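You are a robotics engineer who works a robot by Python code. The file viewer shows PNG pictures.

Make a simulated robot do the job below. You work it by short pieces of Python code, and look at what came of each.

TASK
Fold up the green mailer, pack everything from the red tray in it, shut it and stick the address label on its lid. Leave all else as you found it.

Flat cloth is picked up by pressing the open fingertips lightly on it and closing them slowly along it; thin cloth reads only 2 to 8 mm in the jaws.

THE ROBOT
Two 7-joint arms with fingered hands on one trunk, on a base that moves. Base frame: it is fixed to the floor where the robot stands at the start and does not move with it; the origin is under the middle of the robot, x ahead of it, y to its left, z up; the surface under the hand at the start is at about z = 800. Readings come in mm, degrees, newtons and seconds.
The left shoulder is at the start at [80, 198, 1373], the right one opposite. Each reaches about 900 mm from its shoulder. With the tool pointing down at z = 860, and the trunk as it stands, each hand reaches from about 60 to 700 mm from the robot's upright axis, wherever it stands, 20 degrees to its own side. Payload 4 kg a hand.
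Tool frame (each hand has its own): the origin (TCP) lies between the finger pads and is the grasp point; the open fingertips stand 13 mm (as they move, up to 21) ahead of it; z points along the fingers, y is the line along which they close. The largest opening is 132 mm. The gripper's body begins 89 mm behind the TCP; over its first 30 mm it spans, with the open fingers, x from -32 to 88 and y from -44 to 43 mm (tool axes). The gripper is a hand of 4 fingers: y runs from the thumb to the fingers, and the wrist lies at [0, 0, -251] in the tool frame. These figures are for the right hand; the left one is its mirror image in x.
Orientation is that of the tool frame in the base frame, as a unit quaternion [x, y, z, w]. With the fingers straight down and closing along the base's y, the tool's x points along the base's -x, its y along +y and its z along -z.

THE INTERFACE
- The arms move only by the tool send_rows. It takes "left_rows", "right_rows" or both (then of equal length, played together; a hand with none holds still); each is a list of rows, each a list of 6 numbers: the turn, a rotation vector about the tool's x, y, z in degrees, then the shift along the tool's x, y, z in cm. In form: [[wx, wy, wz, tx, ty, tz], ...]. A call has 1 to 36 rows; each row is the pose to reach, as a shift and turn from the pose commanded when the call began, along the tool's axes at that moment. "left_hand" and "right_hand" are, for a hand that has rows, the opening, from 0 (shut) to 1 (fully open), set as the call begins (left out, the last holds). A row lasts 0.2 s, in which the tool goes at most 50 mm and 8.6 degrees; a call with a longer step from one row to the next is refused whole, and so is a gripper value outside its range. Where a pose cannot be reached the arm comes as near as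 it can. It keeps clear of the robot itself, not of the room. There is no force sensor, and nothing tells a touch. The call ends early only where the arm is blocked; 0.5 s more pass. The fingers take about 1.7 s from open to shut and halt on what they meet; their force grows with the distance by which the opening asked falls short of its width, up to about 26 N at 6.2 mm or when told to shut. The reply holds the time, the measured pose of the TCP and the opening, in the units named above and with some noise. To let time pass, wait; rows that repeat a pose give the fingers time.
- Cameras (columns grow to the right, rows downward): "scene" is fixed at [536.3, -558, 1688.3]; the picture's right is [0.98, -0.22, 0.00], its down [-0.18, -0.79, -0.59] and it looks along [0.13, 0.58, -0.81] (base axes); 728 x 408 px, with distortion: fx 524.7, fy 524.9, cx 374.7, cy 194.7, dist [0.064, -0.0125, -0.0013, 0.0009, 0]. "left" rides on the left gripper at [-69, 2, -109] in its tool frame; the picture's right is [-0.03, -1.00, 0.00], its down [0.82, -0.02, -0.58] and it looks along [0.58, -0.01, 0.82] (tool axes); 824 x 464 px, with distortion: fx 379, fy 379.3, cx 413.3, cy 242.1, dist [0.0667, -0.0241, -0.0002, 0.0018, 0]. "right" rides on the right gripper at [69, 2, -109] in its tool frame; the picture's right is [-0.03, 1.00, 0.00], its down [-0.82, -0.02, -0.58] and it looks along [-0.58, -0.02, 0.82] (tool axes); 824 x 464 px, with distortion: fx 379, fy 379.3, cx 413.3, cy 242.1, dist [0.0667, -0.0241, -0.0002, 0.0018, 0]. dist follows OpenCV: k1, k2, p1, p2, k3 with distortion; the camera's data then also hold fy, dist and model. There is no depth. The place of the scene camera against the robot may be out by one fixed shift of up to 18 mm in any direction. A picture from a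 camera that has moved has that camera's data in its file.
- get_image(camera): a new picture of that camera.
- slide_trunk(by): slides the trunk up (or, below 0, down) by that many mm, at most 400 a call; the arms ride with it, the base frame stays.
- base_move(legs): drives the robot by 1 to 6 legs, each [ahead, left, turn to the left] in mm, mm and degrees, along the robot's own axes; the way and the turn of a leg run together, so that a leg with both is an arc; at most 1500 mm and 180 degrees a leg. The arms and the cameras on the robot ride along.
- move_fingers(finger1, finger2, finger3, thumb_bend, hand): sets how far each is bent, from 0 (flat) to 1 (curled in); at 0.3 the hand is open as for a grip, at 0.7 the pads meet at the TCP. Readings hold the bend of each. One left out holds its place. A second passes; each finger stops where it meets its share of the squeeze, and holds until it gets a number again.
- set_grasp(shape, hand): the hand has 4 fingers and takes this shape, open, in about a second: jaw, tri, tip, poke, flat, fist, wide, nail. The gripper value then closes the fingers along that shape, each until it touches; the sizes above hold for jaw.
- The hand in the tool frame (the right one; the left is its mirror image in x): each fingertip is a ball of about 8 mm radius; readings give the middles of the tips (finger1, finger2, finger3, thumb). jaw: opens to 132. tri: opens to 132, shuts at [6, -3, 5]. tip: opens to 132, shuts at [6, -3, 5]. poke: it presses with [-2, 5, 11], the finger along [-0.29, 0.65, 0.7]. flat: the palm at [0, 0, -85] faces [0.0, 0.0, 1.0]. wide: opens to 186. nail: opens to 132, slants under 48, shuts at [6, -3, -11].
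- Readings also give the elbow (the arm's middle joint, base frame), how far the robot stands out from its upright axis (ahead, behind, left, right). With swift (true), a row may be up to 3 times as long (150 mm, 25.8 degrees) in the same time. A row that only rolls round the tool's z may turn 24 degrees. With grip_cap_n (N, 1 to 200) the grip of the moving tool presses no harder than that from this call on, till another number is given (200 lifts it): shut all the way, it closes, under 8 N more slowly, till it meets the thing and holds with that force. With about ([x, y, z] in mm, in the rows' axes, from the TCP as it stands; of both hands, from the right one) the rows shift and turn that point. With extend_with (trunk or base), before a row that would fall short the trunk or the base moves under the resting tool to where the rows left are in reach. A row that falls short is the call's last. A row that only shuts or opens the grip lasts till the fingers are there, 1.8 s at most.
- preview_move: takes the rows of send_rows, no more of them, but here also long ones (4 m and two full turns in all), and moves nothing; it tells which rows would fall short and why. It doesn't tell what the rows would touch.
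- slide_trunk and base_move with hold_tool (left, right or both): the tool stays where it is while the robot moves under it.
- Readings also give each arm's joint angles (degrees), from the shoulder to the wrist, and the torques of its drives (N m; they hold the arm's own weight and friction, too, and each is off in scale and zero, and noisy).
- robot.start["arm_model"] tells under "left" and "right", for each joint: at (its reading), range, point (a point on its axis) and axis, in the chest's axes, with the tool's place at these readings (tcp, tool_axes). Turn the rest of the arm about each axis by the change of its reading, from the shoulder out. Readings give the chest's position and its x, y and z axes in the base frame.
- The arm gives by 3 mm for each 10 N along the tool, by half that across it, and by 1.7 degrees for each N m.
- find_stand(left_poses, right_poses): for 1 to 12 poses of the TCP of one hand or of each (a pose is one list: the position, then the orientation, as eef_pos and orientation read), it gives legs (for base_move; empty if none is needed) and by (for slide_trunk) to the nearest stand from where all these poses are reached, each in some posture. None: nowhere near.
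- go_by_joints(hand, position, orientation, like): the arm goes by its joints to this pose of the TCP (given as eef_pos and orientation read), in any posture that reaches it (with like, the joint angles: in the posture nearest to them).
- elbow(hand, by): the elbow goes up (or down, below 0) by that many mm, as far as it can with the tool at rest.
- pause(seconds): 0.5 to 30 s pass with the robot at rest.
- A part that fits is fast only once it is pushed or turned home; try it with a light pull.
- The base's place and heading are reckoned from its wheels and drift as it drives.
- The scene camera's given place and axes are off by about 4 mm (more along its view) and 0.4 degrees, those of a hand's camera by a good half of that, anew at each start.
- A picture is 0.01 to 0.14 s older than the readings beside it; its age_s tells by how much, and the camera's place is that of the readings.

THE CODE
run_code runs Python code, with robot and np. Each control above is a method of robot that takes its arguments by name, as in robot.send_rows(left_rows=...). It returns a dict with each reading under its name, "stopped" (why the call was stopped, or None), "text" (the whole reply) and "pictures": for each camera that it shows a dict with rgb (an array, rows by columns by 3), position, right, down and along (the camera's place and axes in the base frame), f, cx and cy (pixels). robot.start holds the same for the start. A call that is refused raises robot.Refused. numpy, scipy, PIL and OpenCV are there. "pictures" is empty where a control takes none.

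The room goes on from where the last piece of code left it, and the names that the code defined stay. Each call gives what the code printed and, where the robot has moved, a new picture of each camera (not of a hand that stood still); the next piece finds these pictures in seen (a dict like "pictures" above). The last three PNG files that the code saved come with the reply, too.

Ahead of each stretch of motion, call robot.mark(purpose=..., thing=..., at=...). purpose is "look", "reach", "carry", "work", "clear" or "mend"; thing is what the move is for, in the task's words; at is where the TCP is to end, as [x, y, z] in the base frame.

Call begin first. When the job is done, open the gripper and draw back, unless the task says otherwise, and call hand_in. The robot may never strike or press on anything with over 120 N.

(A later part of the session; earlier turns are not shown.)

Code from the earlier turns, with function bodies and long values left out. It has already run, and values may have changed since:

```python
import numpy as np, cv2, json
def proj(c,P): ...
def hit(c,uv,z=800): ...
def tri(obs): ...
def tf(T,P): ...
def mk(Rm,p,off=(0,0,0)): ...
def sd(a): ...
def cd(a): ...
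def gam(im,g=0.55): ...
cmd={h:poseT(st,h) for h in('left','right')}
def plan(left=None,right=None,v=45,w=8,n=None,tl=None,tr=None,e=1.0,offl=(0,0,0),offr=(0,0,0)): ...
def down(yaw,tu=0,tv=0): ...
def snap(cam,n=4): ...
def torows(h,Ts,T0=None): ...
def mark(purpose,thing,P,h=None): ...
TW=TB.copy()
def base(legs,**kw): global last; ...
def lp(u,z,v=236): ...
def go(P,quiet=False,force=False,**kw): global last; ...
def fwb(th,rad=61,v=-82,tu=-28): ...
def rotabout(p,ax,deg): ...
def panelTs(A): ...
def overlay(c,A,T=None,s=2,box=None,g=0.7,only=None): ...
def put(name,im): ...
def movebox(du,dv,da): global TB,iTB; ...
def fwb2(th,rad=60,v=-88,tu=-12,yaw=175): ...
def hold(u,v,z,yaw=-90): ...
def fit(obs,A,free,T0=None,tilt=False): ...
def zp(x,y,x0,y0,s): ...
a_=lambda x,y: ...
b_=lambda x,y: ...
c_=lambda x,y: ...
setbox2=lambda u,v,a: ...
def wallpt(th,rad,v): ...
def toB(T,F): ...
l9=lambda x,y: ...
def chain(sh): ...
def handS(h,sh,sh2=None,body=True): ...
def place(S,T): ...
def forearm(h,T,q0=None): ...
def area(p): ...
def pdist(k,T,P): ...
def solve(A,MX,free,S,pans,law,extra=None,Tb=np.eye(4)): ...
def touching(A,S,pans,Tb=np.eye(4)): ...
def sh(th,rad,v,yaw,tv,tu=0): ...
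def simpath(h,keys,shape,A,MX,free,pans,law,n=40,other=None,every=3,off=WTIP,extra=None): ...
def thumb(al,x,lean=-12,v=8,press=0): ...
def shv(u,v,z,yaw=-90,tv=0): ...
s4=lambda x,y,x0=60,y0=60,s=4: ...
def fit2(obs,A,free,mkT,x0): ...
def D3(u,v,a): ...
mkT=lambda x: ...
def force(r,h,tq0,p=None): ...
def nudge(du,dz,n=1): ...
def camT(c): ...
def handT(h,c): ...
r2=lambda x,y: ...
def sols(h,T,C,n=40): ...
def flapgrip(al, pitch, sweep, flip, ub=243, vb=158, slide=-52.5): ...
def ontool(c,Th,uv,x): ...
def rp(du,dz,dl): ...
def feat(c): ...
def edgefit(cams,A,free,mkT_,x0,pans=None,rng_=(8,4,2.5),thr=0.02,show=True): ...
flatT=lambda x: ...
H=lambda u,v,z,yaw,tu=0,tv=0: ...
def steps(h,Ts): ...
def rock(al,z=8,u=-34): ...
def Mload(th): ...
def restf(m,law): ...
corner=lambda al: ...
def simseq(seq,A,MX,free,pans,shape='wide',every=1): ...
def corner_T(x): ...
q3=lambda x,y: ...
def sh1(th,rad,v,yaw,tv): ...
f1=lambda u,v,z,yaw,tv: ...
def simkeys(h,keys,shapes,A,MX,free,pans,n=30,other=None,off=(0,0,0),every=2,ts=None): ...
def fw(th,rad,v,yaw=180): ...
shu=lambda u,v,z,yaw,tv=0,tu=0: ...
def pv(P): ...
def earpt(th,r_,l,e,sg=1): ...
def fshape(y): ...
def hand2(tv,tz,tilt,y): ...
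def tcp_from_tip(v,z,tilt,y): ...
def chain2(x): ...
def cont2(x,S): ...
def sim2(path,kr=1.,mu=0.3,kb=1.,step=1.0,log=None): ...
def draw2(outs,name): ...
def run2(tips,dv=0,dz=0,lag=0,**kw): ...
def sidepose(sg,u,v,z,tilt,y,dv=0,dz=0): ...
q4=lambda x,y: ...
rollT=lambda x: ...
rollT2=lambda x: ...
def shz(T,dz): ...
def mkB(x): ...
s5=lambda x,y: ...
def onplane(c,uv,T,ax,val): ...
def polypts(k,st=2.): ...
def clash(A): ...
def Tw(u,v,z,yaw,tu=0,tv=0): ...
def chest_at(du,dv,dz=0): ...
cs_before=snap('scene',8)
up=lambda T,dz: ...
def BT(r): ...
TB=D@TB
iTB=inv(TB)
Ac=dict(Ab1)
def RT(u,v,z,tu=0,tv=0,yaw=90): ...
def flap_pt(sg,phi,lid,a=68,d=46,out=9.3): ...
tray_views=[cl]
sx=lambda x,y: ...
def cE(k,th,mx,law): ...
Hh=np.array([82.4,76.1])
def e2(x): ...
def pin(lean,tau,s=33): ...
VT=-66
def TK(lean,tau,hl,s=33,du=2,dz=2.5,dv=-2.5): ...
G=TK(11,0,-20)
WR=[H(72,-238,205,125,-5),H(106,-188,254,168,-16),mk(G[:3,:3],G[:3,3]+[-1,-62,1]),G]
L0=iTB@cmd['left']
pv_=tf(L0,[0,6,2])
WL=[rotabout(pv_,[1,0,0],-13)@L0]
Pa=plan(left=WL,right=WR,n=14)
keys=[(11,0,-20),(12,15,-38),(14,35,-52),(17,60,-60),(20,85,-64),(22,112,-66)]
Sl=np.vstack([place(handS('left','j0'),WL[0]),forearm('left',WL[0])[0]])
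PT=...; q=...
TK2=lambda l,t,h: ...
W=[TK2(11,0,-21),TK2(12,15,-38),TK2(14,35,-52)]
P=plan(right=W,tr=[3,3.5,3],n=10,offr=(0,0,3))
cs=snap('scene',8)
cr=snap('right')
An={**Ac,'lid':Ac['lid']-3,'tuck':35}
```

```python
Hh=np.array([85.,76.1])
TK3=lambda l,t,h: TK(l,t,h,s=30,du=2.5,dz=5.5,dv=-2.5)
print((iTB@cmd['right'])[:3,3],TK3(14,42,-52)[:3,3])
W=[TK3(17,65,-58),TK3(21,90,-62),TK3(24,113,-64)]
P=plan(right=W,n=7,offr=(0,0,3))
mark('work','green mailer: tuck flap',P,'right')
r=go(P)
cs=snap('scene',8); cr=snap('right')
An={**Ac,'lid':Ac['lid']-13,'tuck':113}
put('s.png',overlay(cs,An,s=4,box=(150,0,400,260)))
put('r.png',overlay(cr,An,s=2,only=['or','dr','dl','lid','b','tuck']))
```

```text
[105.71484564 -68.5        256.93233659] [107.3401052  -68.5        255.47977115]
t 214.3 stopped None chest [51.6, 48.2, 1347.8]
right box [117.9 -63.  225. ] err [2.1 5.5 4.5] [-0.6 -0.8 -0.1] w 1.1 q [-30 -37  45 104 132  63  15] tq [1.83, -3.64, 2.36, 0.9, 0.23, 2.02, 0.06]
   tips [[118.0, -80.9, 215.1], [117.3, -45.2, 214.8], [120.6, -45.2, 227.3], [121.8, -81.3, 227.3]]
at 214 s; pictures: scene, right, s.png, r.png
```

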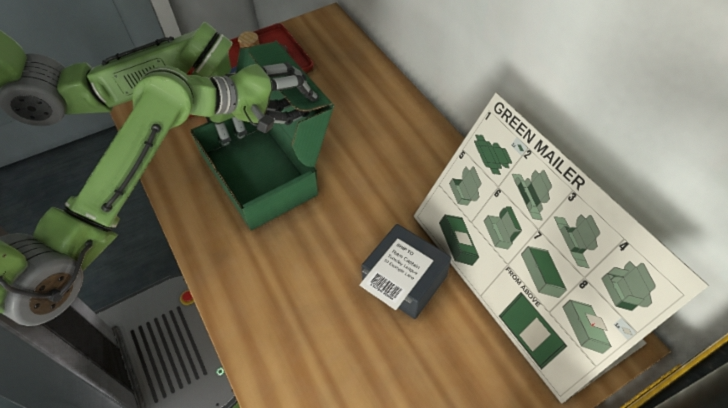

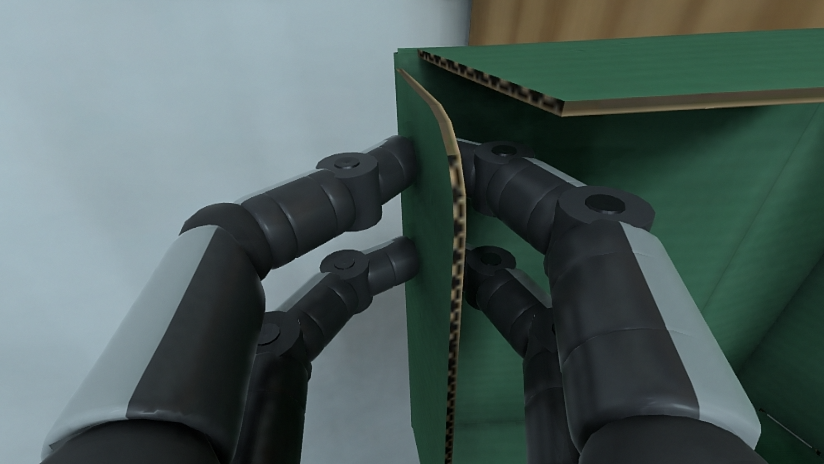

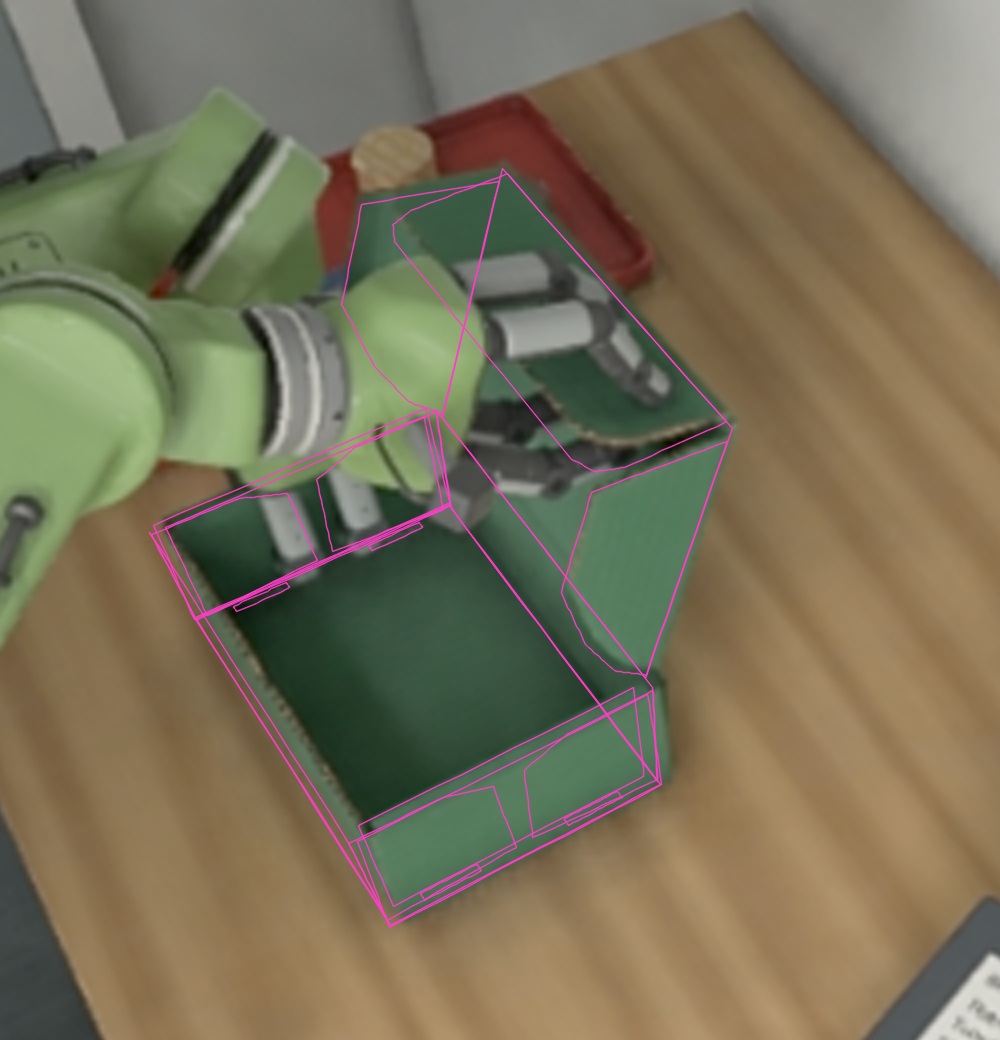

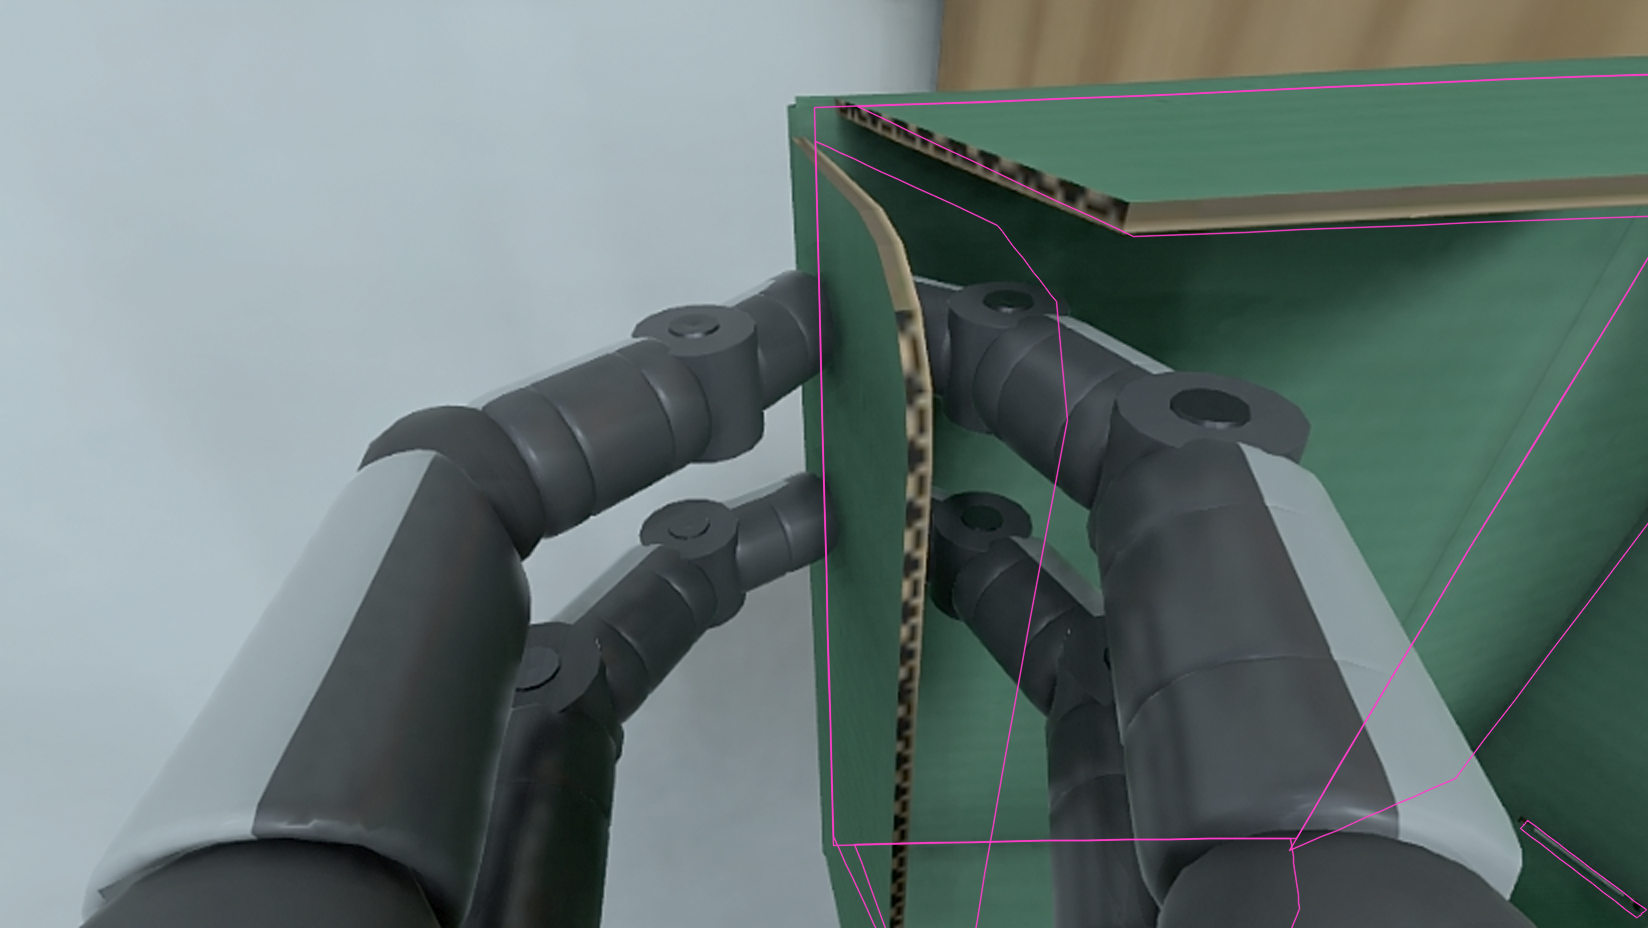

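```python
R0=iTB@cmd['right']
W=[mk(R0[:3,:3],R0[:3,3]+[-2,0,5]),H(96,-68.5,243,180,-62),H(40,-85,275,180,-57),H(-5,-175,290,180,-50)]
P=plan(right=W,tr=[2,2,2,3],n=9)
mark('clear','green mailer: tuck flap',P,'right')
r=go(P,right_hand=78/186)
cs=snap('scene',8); cr=snap('right')
An={**Ac,'lid':-9,'tuck':52}
Tb1,Ab1,xb1=edgefit([cs],An,['lid','tuck','dl','dr','f'],mkB,[3,0,1],pans=['lid','tuck','dl','dr','f'])
put('s.png',overlay(cs,Ab1,T=Tb1,s=4,box=(150,0,400,260)))
put('r.png',overlay(cr,Ab1,T=Tb1,s=2,only=['or','dr','dl','lid','b','tuck','f']))
```

```text
t 218.1 stopped None chest [50.5, 46.9, 1344.8]
right box [  -7.5 -169.   287.2] err [-2.5  6.  -2.8] [-0.6  0.3  0.2] w 78.7 q [ -7 -56  51 135 146  97 -26] tq [-0.35, -0.76, 7.92, 5.35, -0.19, -0.52, 0.05]
   tips [[-34.2, -187.7, 248.4], [-34.0, -151.3, 247.1], [26.6, -151.0, 319.8], [28.0, -186.8, 320.3]]
pose [ 5.9 -1.7  0.2] {'lid': -4.9, 'tuck': 50.1, 'dl': 67.4, 'dr': 91.3, 'f': 85.9} n 78 med 0.25
at 218 s; pictures: scene, right, s.png, r.png
```

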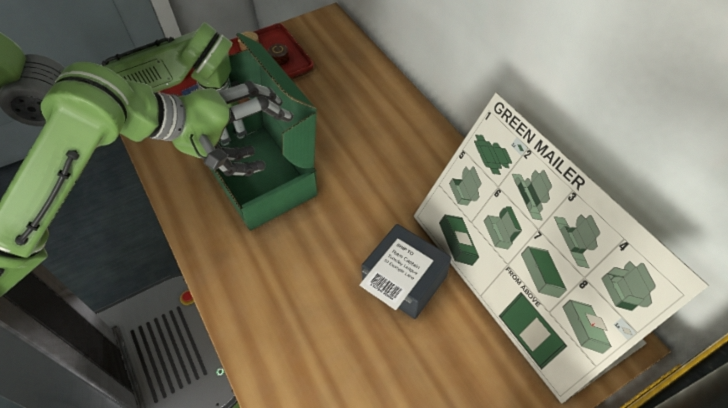

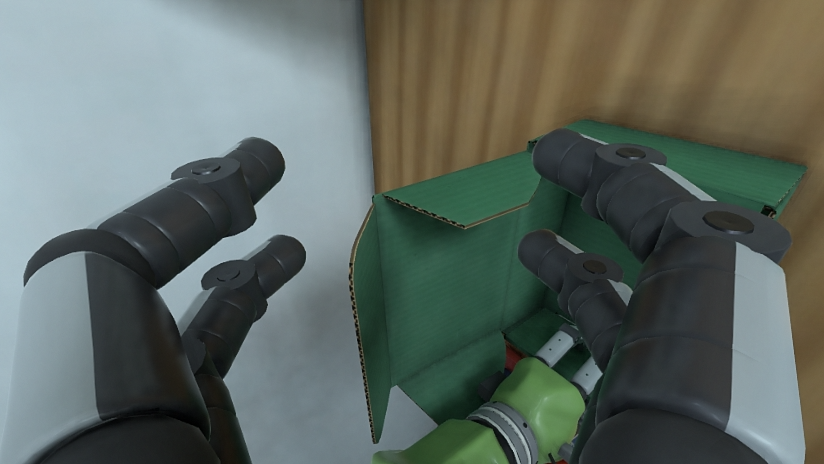

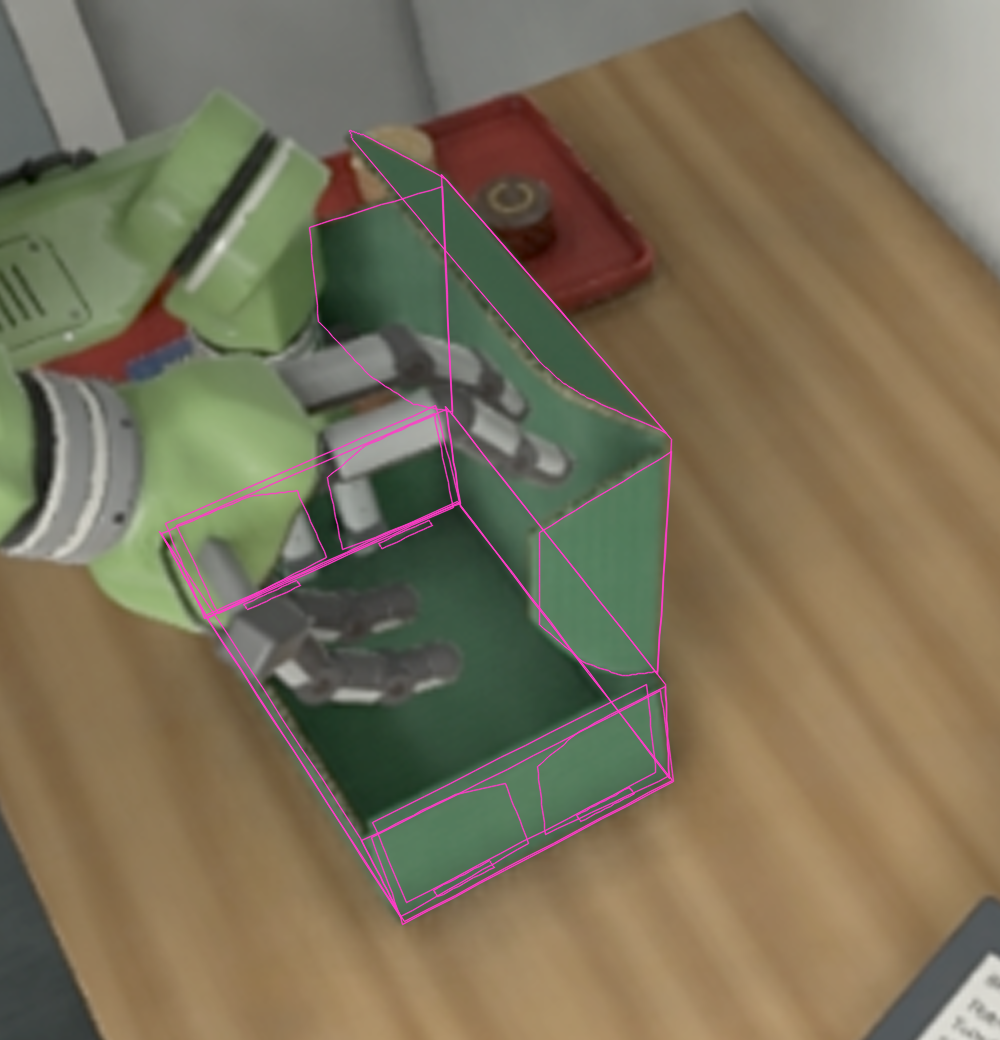

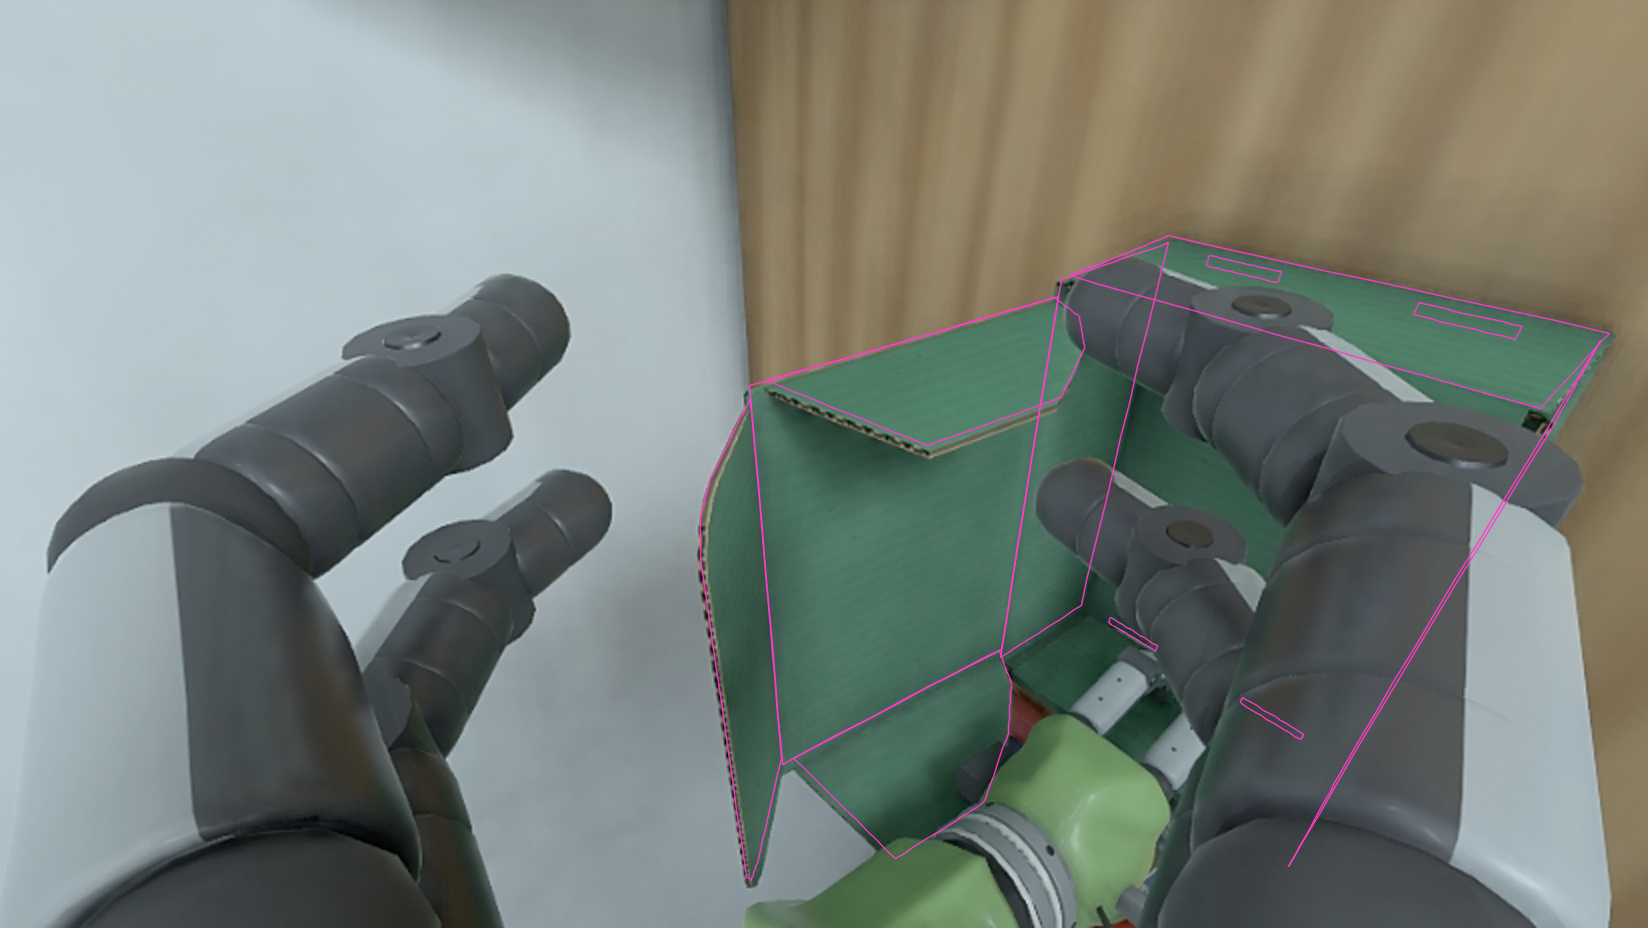

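```python
movebox(4.5,-1,0.3); Ac=dict(Ab1)
cl=snap('left'); tray_views.append(cl)
th={k:tf(iTB@TW,np.array(p,float)) for k,p in {'red':(-14,434,34),'tin':(69,417,23),'light':(179,448,34),'brown':(222,362,34)}.items()}
pen=tf(iTB@TW,np.array([(-35,349,27),(-34,310,27),(115,328,27),(112,367,27)],float))
print({k:v.round(1).tolist() for k,v in th.items()},pen.round(1).tolist())
RAD={'red':22.5,'tin':18,'light':22.5,'brown':22.5}; ZF=3
def ovt(c,s=2,g=0.7,box=None):
    im=cv2.resize(gam(c['rgb'],g),None,fx=s,fy=s,interpolation=cv2.INTER_CUBIC)
    def pl(P):
        P=tf(TB,P)
        if ((P-c['position'])@c['along']).min()<30: return
        uv=(proj(c,P)+0.5)*s-0.5
        if np.abs(uv).max()<5000: cv2.polylines(im,[np.round(uv*8).astype(np.int32)],True,(0,255,255),1,cv2.LINE_AA,3)
    a=np.linspace(0,2*np.pi,40)
    for k,p in th.items():
        for z in(p[2],ZF): pl(np.c_[p[0]+RAD[k]*np.cos(a),p[1]+RAD[k]*np.sin(a),np.full(40,z)])
    if pen is not None:
        q=np.vstack([np.linspace(x,y,10) for x,y in zip(pen,np.roll(pen,-1,0))]); pl(q)
    if box: im=im[box[1]*s:box[3]*s,box[0]*s:box[2]*s]
    return im
put('l.png',ovt(tray_views[0],s=3,box=(500,0,824,464)))
put('l2.png',ovt(cl,s=3,box=(500,0,824,464)))
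put('s.png',ovt(cs_before,s=6,box=(140,15,330,115)))
```

```text
box in table frame [18.6 48.2] 2.6
{'red': [-15.1, 386.9, 34.0], 'tin': [67.1, 366.2, 23.0], 'light': [178.3, 392.1, 34.0], 'brown': [217.4, 304.3, 34.0]} [[-39.9, 302.9, 27.0], [-40.7, 263.9, 27.0], [109.0, 275.2, 27.0], [107.7, 314.3, 27.0]]
at 218 s; pictures: l.png, l2.png, s.png
```

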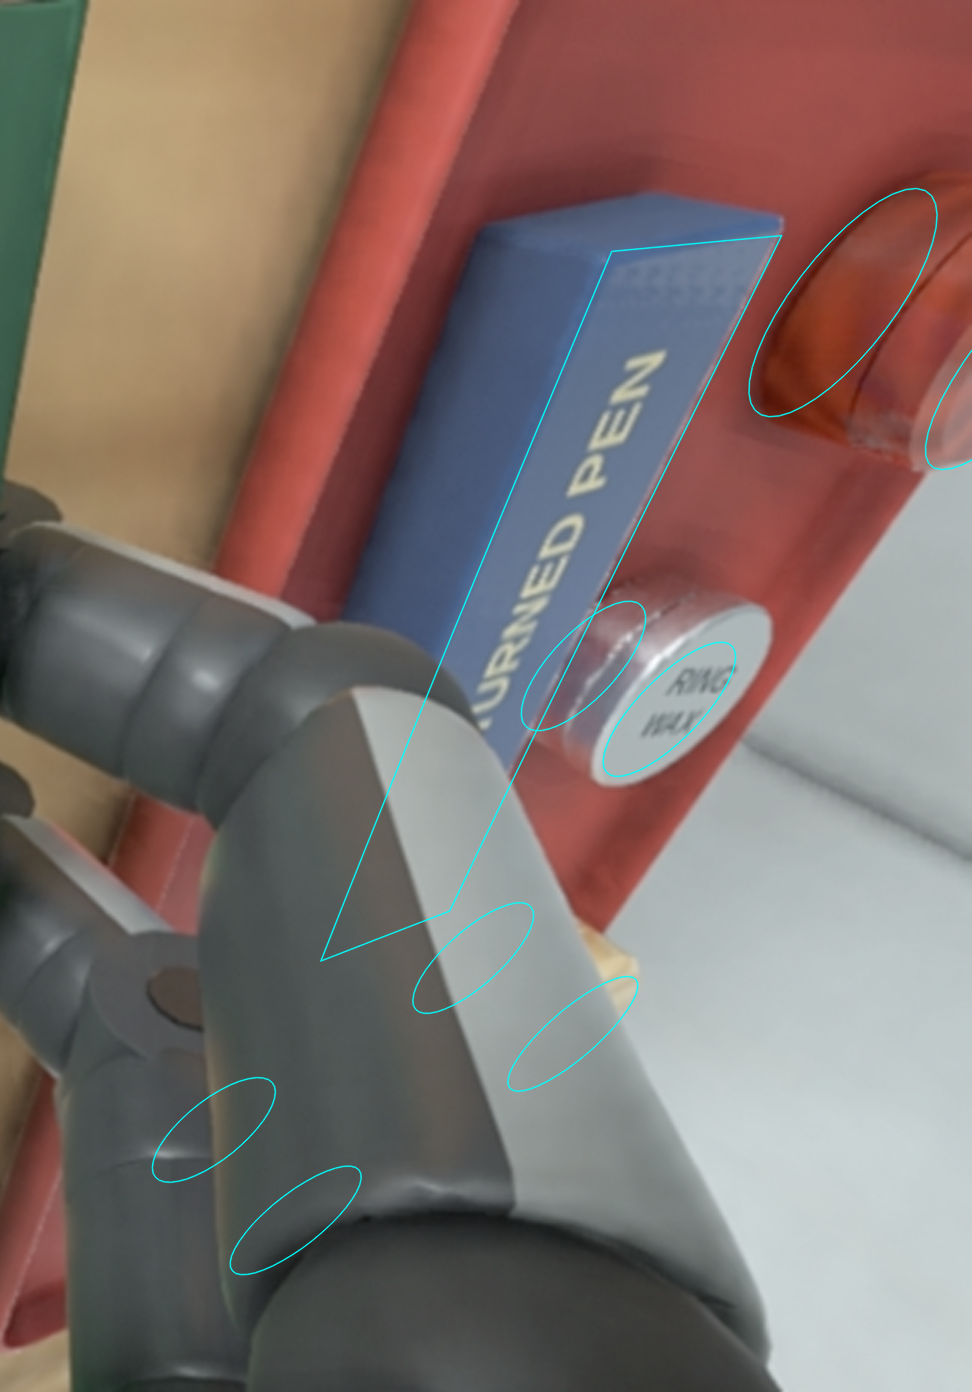

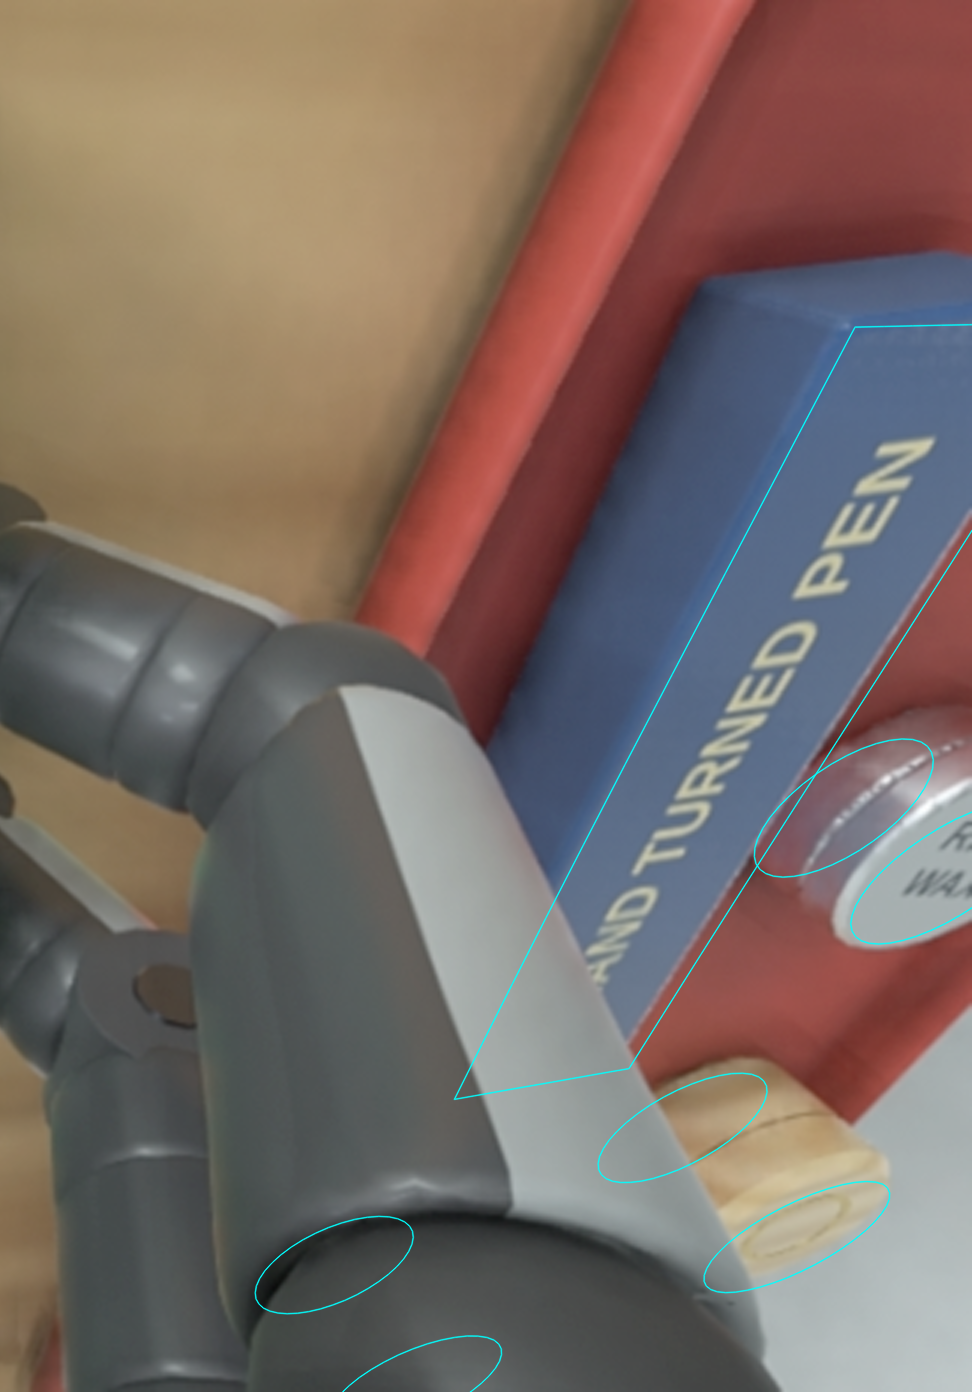

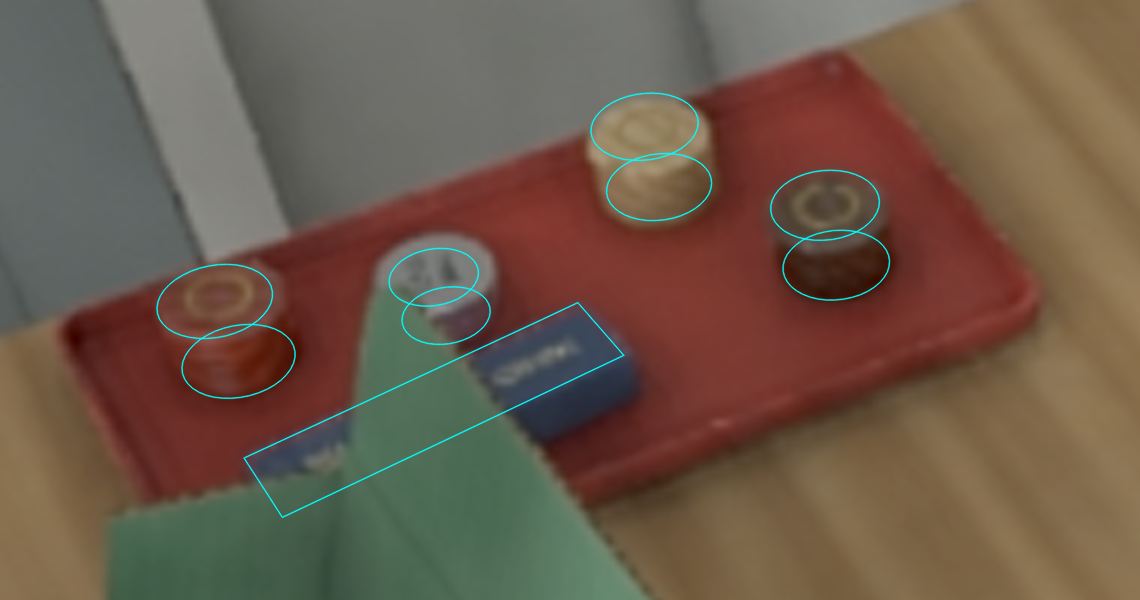

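```python
L0=iTB@cmd['left']; print(L0[:3,3])
W=[mk(L0[:3,:3],L0[:3,3]+[0,0,2.5]),H(-20,121,66,-90,-3,-9),H(-34,140,104,-90,-6,-6),H(-36,250,112,-90,-8,-1),H(-26,378,88,-90,-8,0)]
P=plan(left=W,tl=[3,1.5,1.5,2.6,3.4],n=13)
print(pv(P))
PT=panelTs(Ac)
def hS(h,hs): 
    sg=1 if h=='right' else -1
    return np.vstack([handS(h,fshape(hs)),[[-sg*40,y,z,10] for z in(-108,-126) for y in(-6,6)]])
for i,a in enumerate(P['left']):
    T=iTB@a; S=place(hS('left',min(41,10+9*i)),T)
    print(T[:3,3].round(),{k:int((pdist(k,PT[k],S[:,:3])-S[:,3]).min()) for k in('dl','lid','tuck','ol','f')})
```

```text
[-10.60296393 122.85499586  31.8481331 ]
every row is in reach
[-11. 123.  32.] {'dl': 9, 'lid': 49, 'tuck': 12, 'ol': -3, 'f': 40}
[-11. 123.  32.] {'dl': 9, 'lid': 49, 'tuck': 12, 'ol': 5, 'f': 40}
[-11. 123.  33.] {'dl': 9, 'lid': 49, 'tuck': 12, 'ol': 14, 'f': 40}
[-12. 122.  40.] {'dl': 10, 'lid': 53, 'tuck': 16, 'ol': 24, 'f': 39}
[-20. 121.  65.] {'dl': 22, 'lid': 70, 'tuck': 36, 'ol': 29, 'f': 32}
[-29. 131.  95.] {'dl': 31, 'lid': 84, 'tuck': 59, 'ol': 20, 'f': 27}
[-37. 153. 107.] {'dl': 42, 'lid': 94, 'tuck': 80, 'ol': 10, 'f': 25}
[-38. 199. 111.] {'dl': 46, 'lid': 106, 'tuck': 105, 'ol': 34, 'f': 45}
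[-36. 247. 112.] {'dl': 67, 'lid': 128, 'tuck': 139, 'ol': 77, 'f': 84}
[-34. 287. 110.] {'dl': 97, 'lid': 154, 'tuck': 170, 'ol': 113, 'f': 120}
[-32. 326. 103.] {'dl': 131, 'lid': 182, 'tuck': 203, 'ol': 148, 'f': 154}
[-28. 363.  93.] {'dl': 165, 'lid': 210, 'tuck': 235, 'ol': 181, 'f': 187}
[-26. 378.  88.] {'dl': 179, 'lid': 222, 'tuck': 248, 'ol': 194, 'f': 200}
at 218 s; pictures: scene
```

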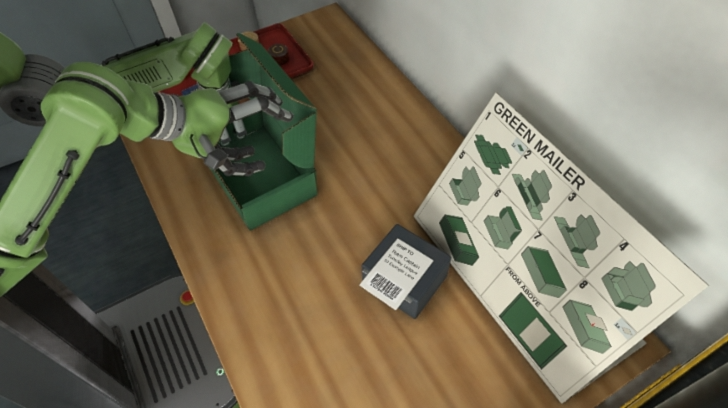

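```python
W=[mk(L0[:3,:3],L0[:3,3]+[0,0,2.5]),H(-20,120,68,-90,-3,-9),H(-34,138,112,-90,-6,-6),H(-36,250,118,-90,-8,-1),H(-26,378,88,-90,-8,0)]
P=plan(left=W,tl=[3,1.5,1.7,2.6,3.4],n=13)
mark('reach','red ring box',P,'left')
r=go(P,left_hand=66/186)
cs=snap('scene',8); cl=snap('left',8); cr=snap('right',8); tray_views.append(cl)
RAD={'red':24,'tin':24,'light':24,'brown':24}
Tb1,Ab1,xb1=edgefit([cs,cr],Ac,['lid','tuck','dl','dr','f'],mkB,[0,0,0],pans=['lid','tuck','dl','dr','f'])
put('s.png',cv2.resize(gam(cs['rgb'],0.6)[0:260,120:400],None,fx=4,fy=4,interpolation=cv2.INTER_CUBIC))
put('l.png',ovt(cl))
put('r.png',overlay(cr,Ab1,T=Tb1,s=2,g=0.5,only=['dl','lid','b','il']))
```

```text
t 222.7 stopped None chest [50.1, 48.0, 1346.8]
left box [-25.4 381.3  91.4] err [0.6 3.3 3.4] [ 0.3  0.  -0.5] w 65.8 q [ 34 -22  40  98 131 139   6] tq [-0.91, 6.87, 10.92, 6.88, 0.03, -0.1, 0.35]
   tips [[-43.0, 339.4, 83.8], [-7.3, 341.1, 89.2], [-6.5, 422.6, 89.3], [-42.2, 422.3, 84.5]]
pose [-1.   3.3  0.4] {'lid': -5.8, 'tuck': 52.6, 'dl': 67.1, 'dr': 88.9, 'f': 87.0} n 159 med 0.31
at 223 s; pictures: scene, left, s.png, l.png, r.png
```

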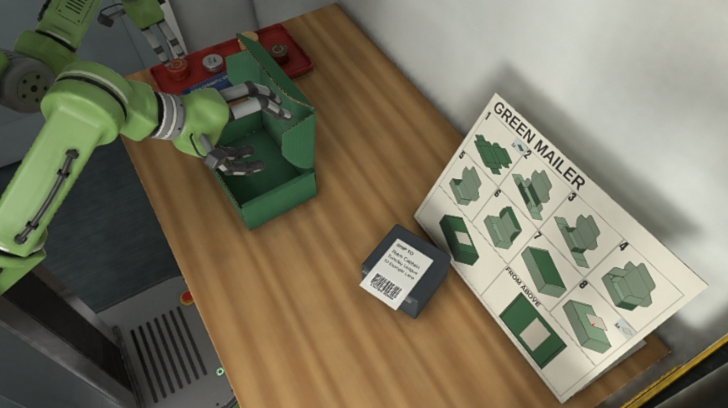

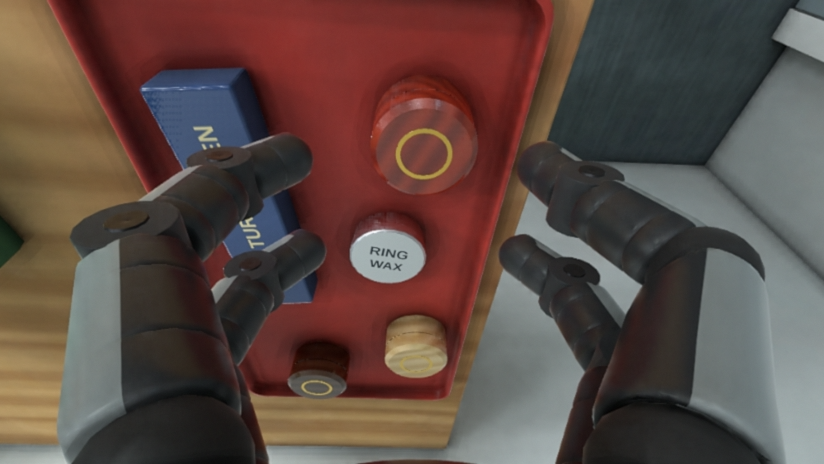

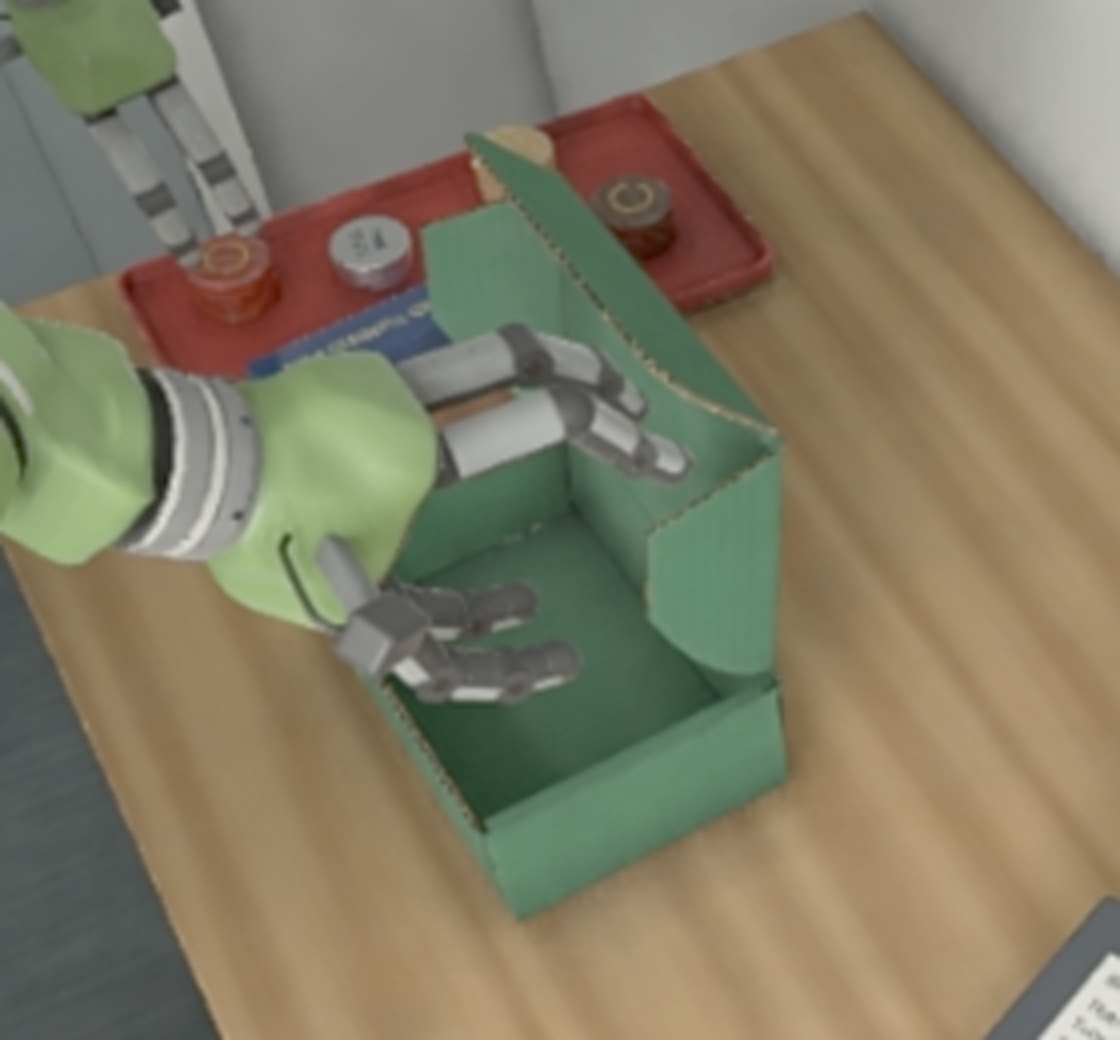

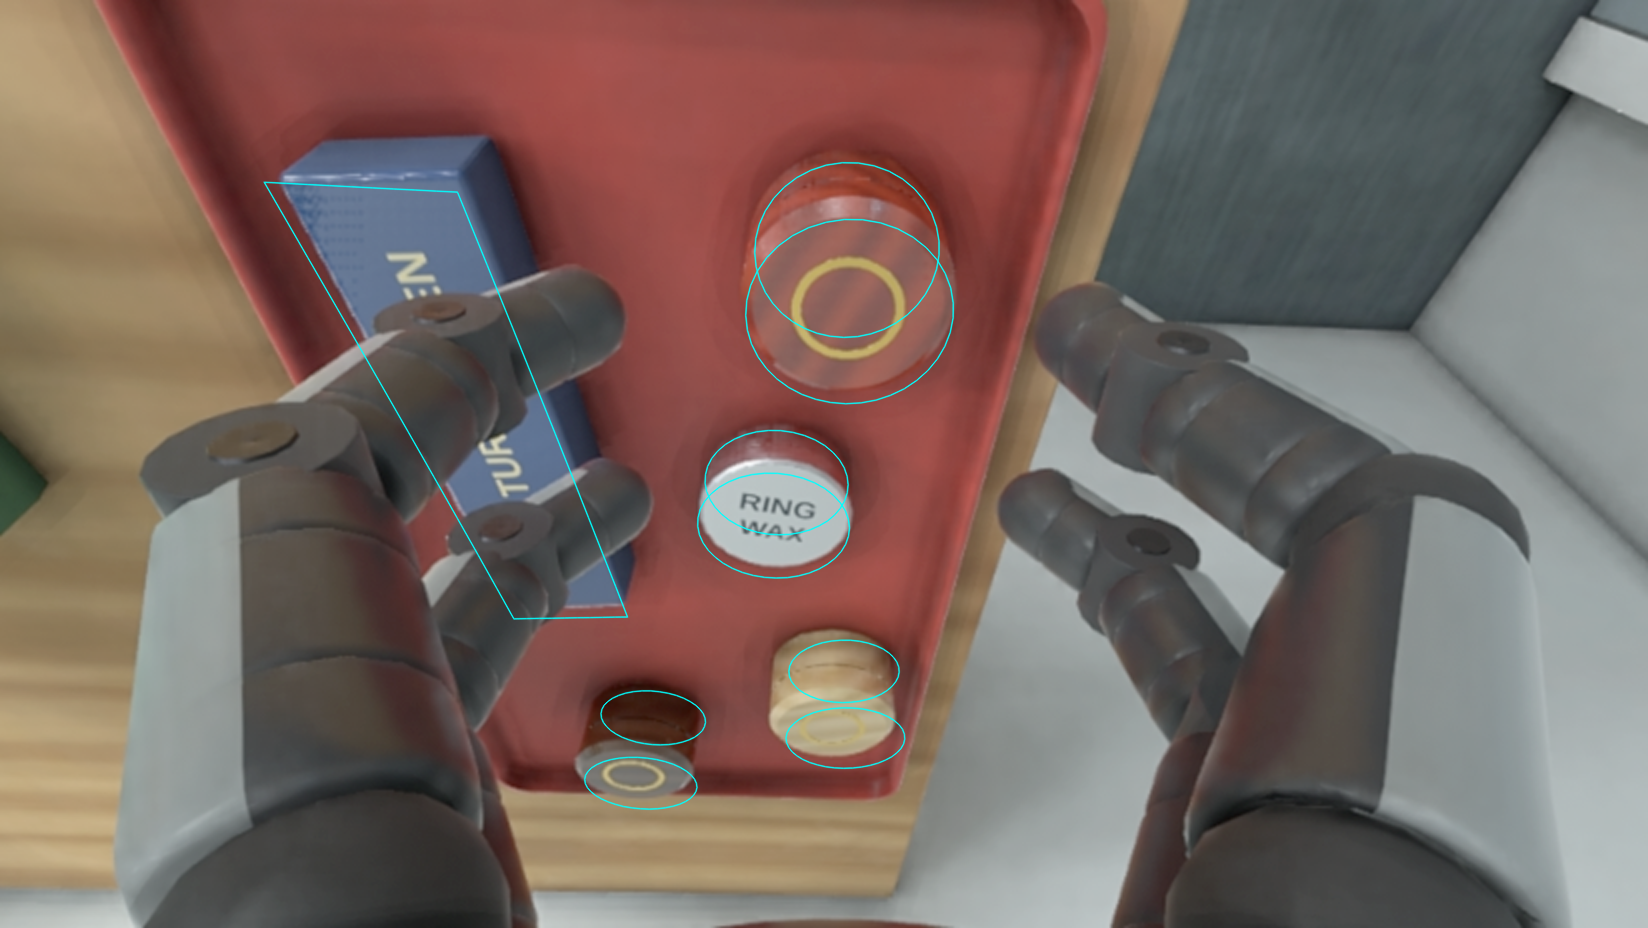

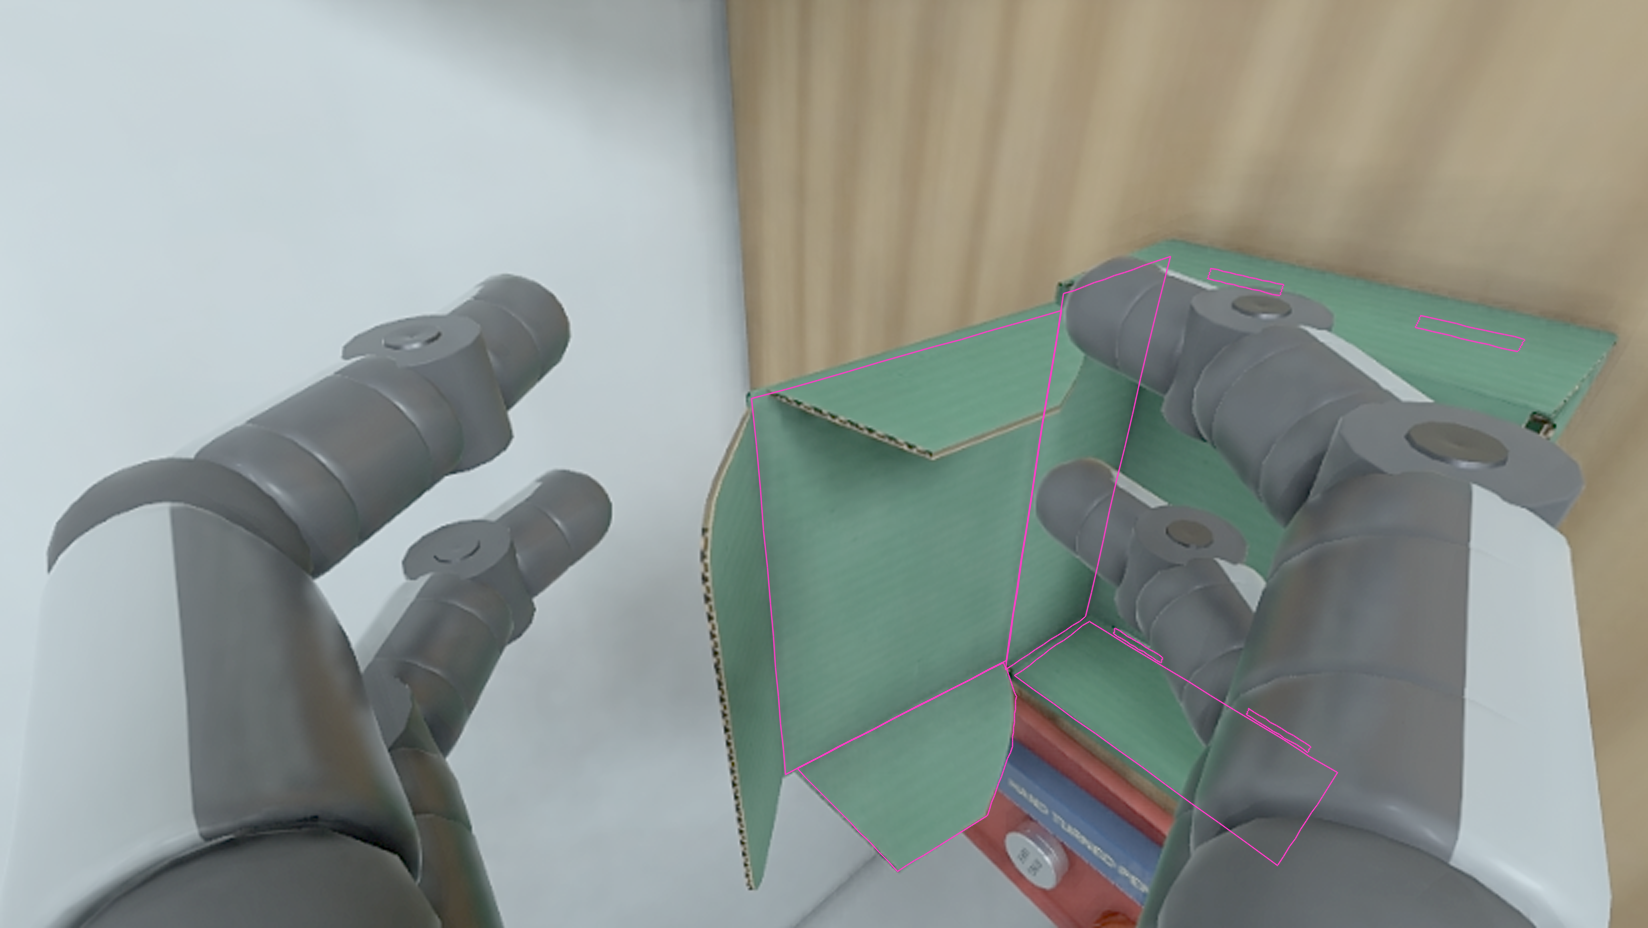

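```python
sx2=lambda x,y:s4(x,y,120,0); s6=lambda x,y:s4(x,y,140,15,6); l3=lambda x,y:s4(x,y,500,0,3)
O={'red':[(cl,r2(848,307)),(cs,sx2(229,257))],'tin':[(cl,r2(776,515)),(cs,sx2(371,242)),(tray_views[0],l3(683,693))],
   'light':[(cl,r2(833,729)),(cs_before,s6(650,130)),(tray_views[1],l3(797,1229))],'brown':[(cl,r2(634,775)),(cs,sx2(631,195))]}
for k,o in O.items():
    p,e=tri(o); p=tf(iTB,p); print(k,p.round(1),np.round(e,1),'left-cam at z', [tf(iTB,hit(cl,o[0][1],800+z)).round(1).tolist() for z in((34,38) if k!='tin' else (22,26))])
for nm,a,b,z in [('red',(743,285),(955,285),32),('tin',(700,512),(853,512),22),('light',(770,712),(895,712),32),('brown',(576,760),(693,760),32)]:
    print(nm,'dia',np.linalg.norm(hit(cl,r2(*a),800+z)-hit(cl,r2(*b),800+z)).round(1))
for nm,a,b in [('pen near right',(282,176),(608,255)),('pen near left',(462,173),(783,222))]:
    p,e=tri([(cl,r2(*a)),(tray_views[0],l3(*b))]); print(nm,tf(iTB,p).round(1),np.round(e,1))
for nm,a,b in [('pen bottom near right',(323,141),(482,232)),('pen bottom near left',(488,136),(655,193))]:
    p,e=tri([(cl,r2(*a)),(tray_views[0],l3(*b))]); print(nm,tf(iTB,p).round(1),np.round(e,1))
print('pen far left',[tf(iTB,hit(cl,r2(622,606),800+z)).round(1) for z in(25,28)])
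print('tray rim',[tf(iTB,hit(cl,r2(*uv),800+18)).round() for uv in[(1105,40),(1000,440),(900,790),(500,785),(100,0),(295,385)]])
print('tray floor edge',[tf(iTB,hit(cl,r2(*uv),800+4)).round() for uv in[(1055,40),(975,400),(915,660)]])
```

```text
red [-13.5 387.6  31.6] [3.3 3.3] left-cam at z [[-18.5, 386.6, 34.0], [-20.8, 386.4, 38.0]]
tin [ 65.5 368.   21.6] [2.5 3.9 2.6] left-cam at z [[61.9, 367.1, 22.0], [57.8, 367.4, 26.0]]
light [176.6 389.   32.7] [2.5 2.9 2.8] left-cam at z [[170.5, 387.2, 34.0], [163.3, 387.0, 38.0]]
brown [216.9 302.1  32.9] [2.7 2.7] left-cam at z [[209.2, 302.5, 34.0], [201.0, 304.5, 38.0]]
red dia 48.1
tin dia 47.8
light dia 49.0
brown dia 49.1
pen near right [-40.3 266.6  25. ] [0.8 0.8]
pen near left [-42.3 304.3  25.3] [0.9 0.9]
pen bottom near right [-40.1 266.    5.3] [1.3 1.3]
pen bottom near left [-43.  303.9   5.8] [0.9 0.9]
pen far left [array([104.5, 312.7,  25. ]), array([100.6, 313.9,  28. ])]
tray rim [array([-68., 436.,  18.]), array([ 34., 433.,  18.]), array([256., 422.,  18.]), array([251., 230.,  18.]), array([-71., 244.,  18.]), array([ 18., 239.,  18.])]
tray floor edge [array([-65., 429.,   4.]), array([ 30., 427.,   4.]), array([167., 422.,   4.])]
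at 223 s; pictures: none, as the robot has not moved
```

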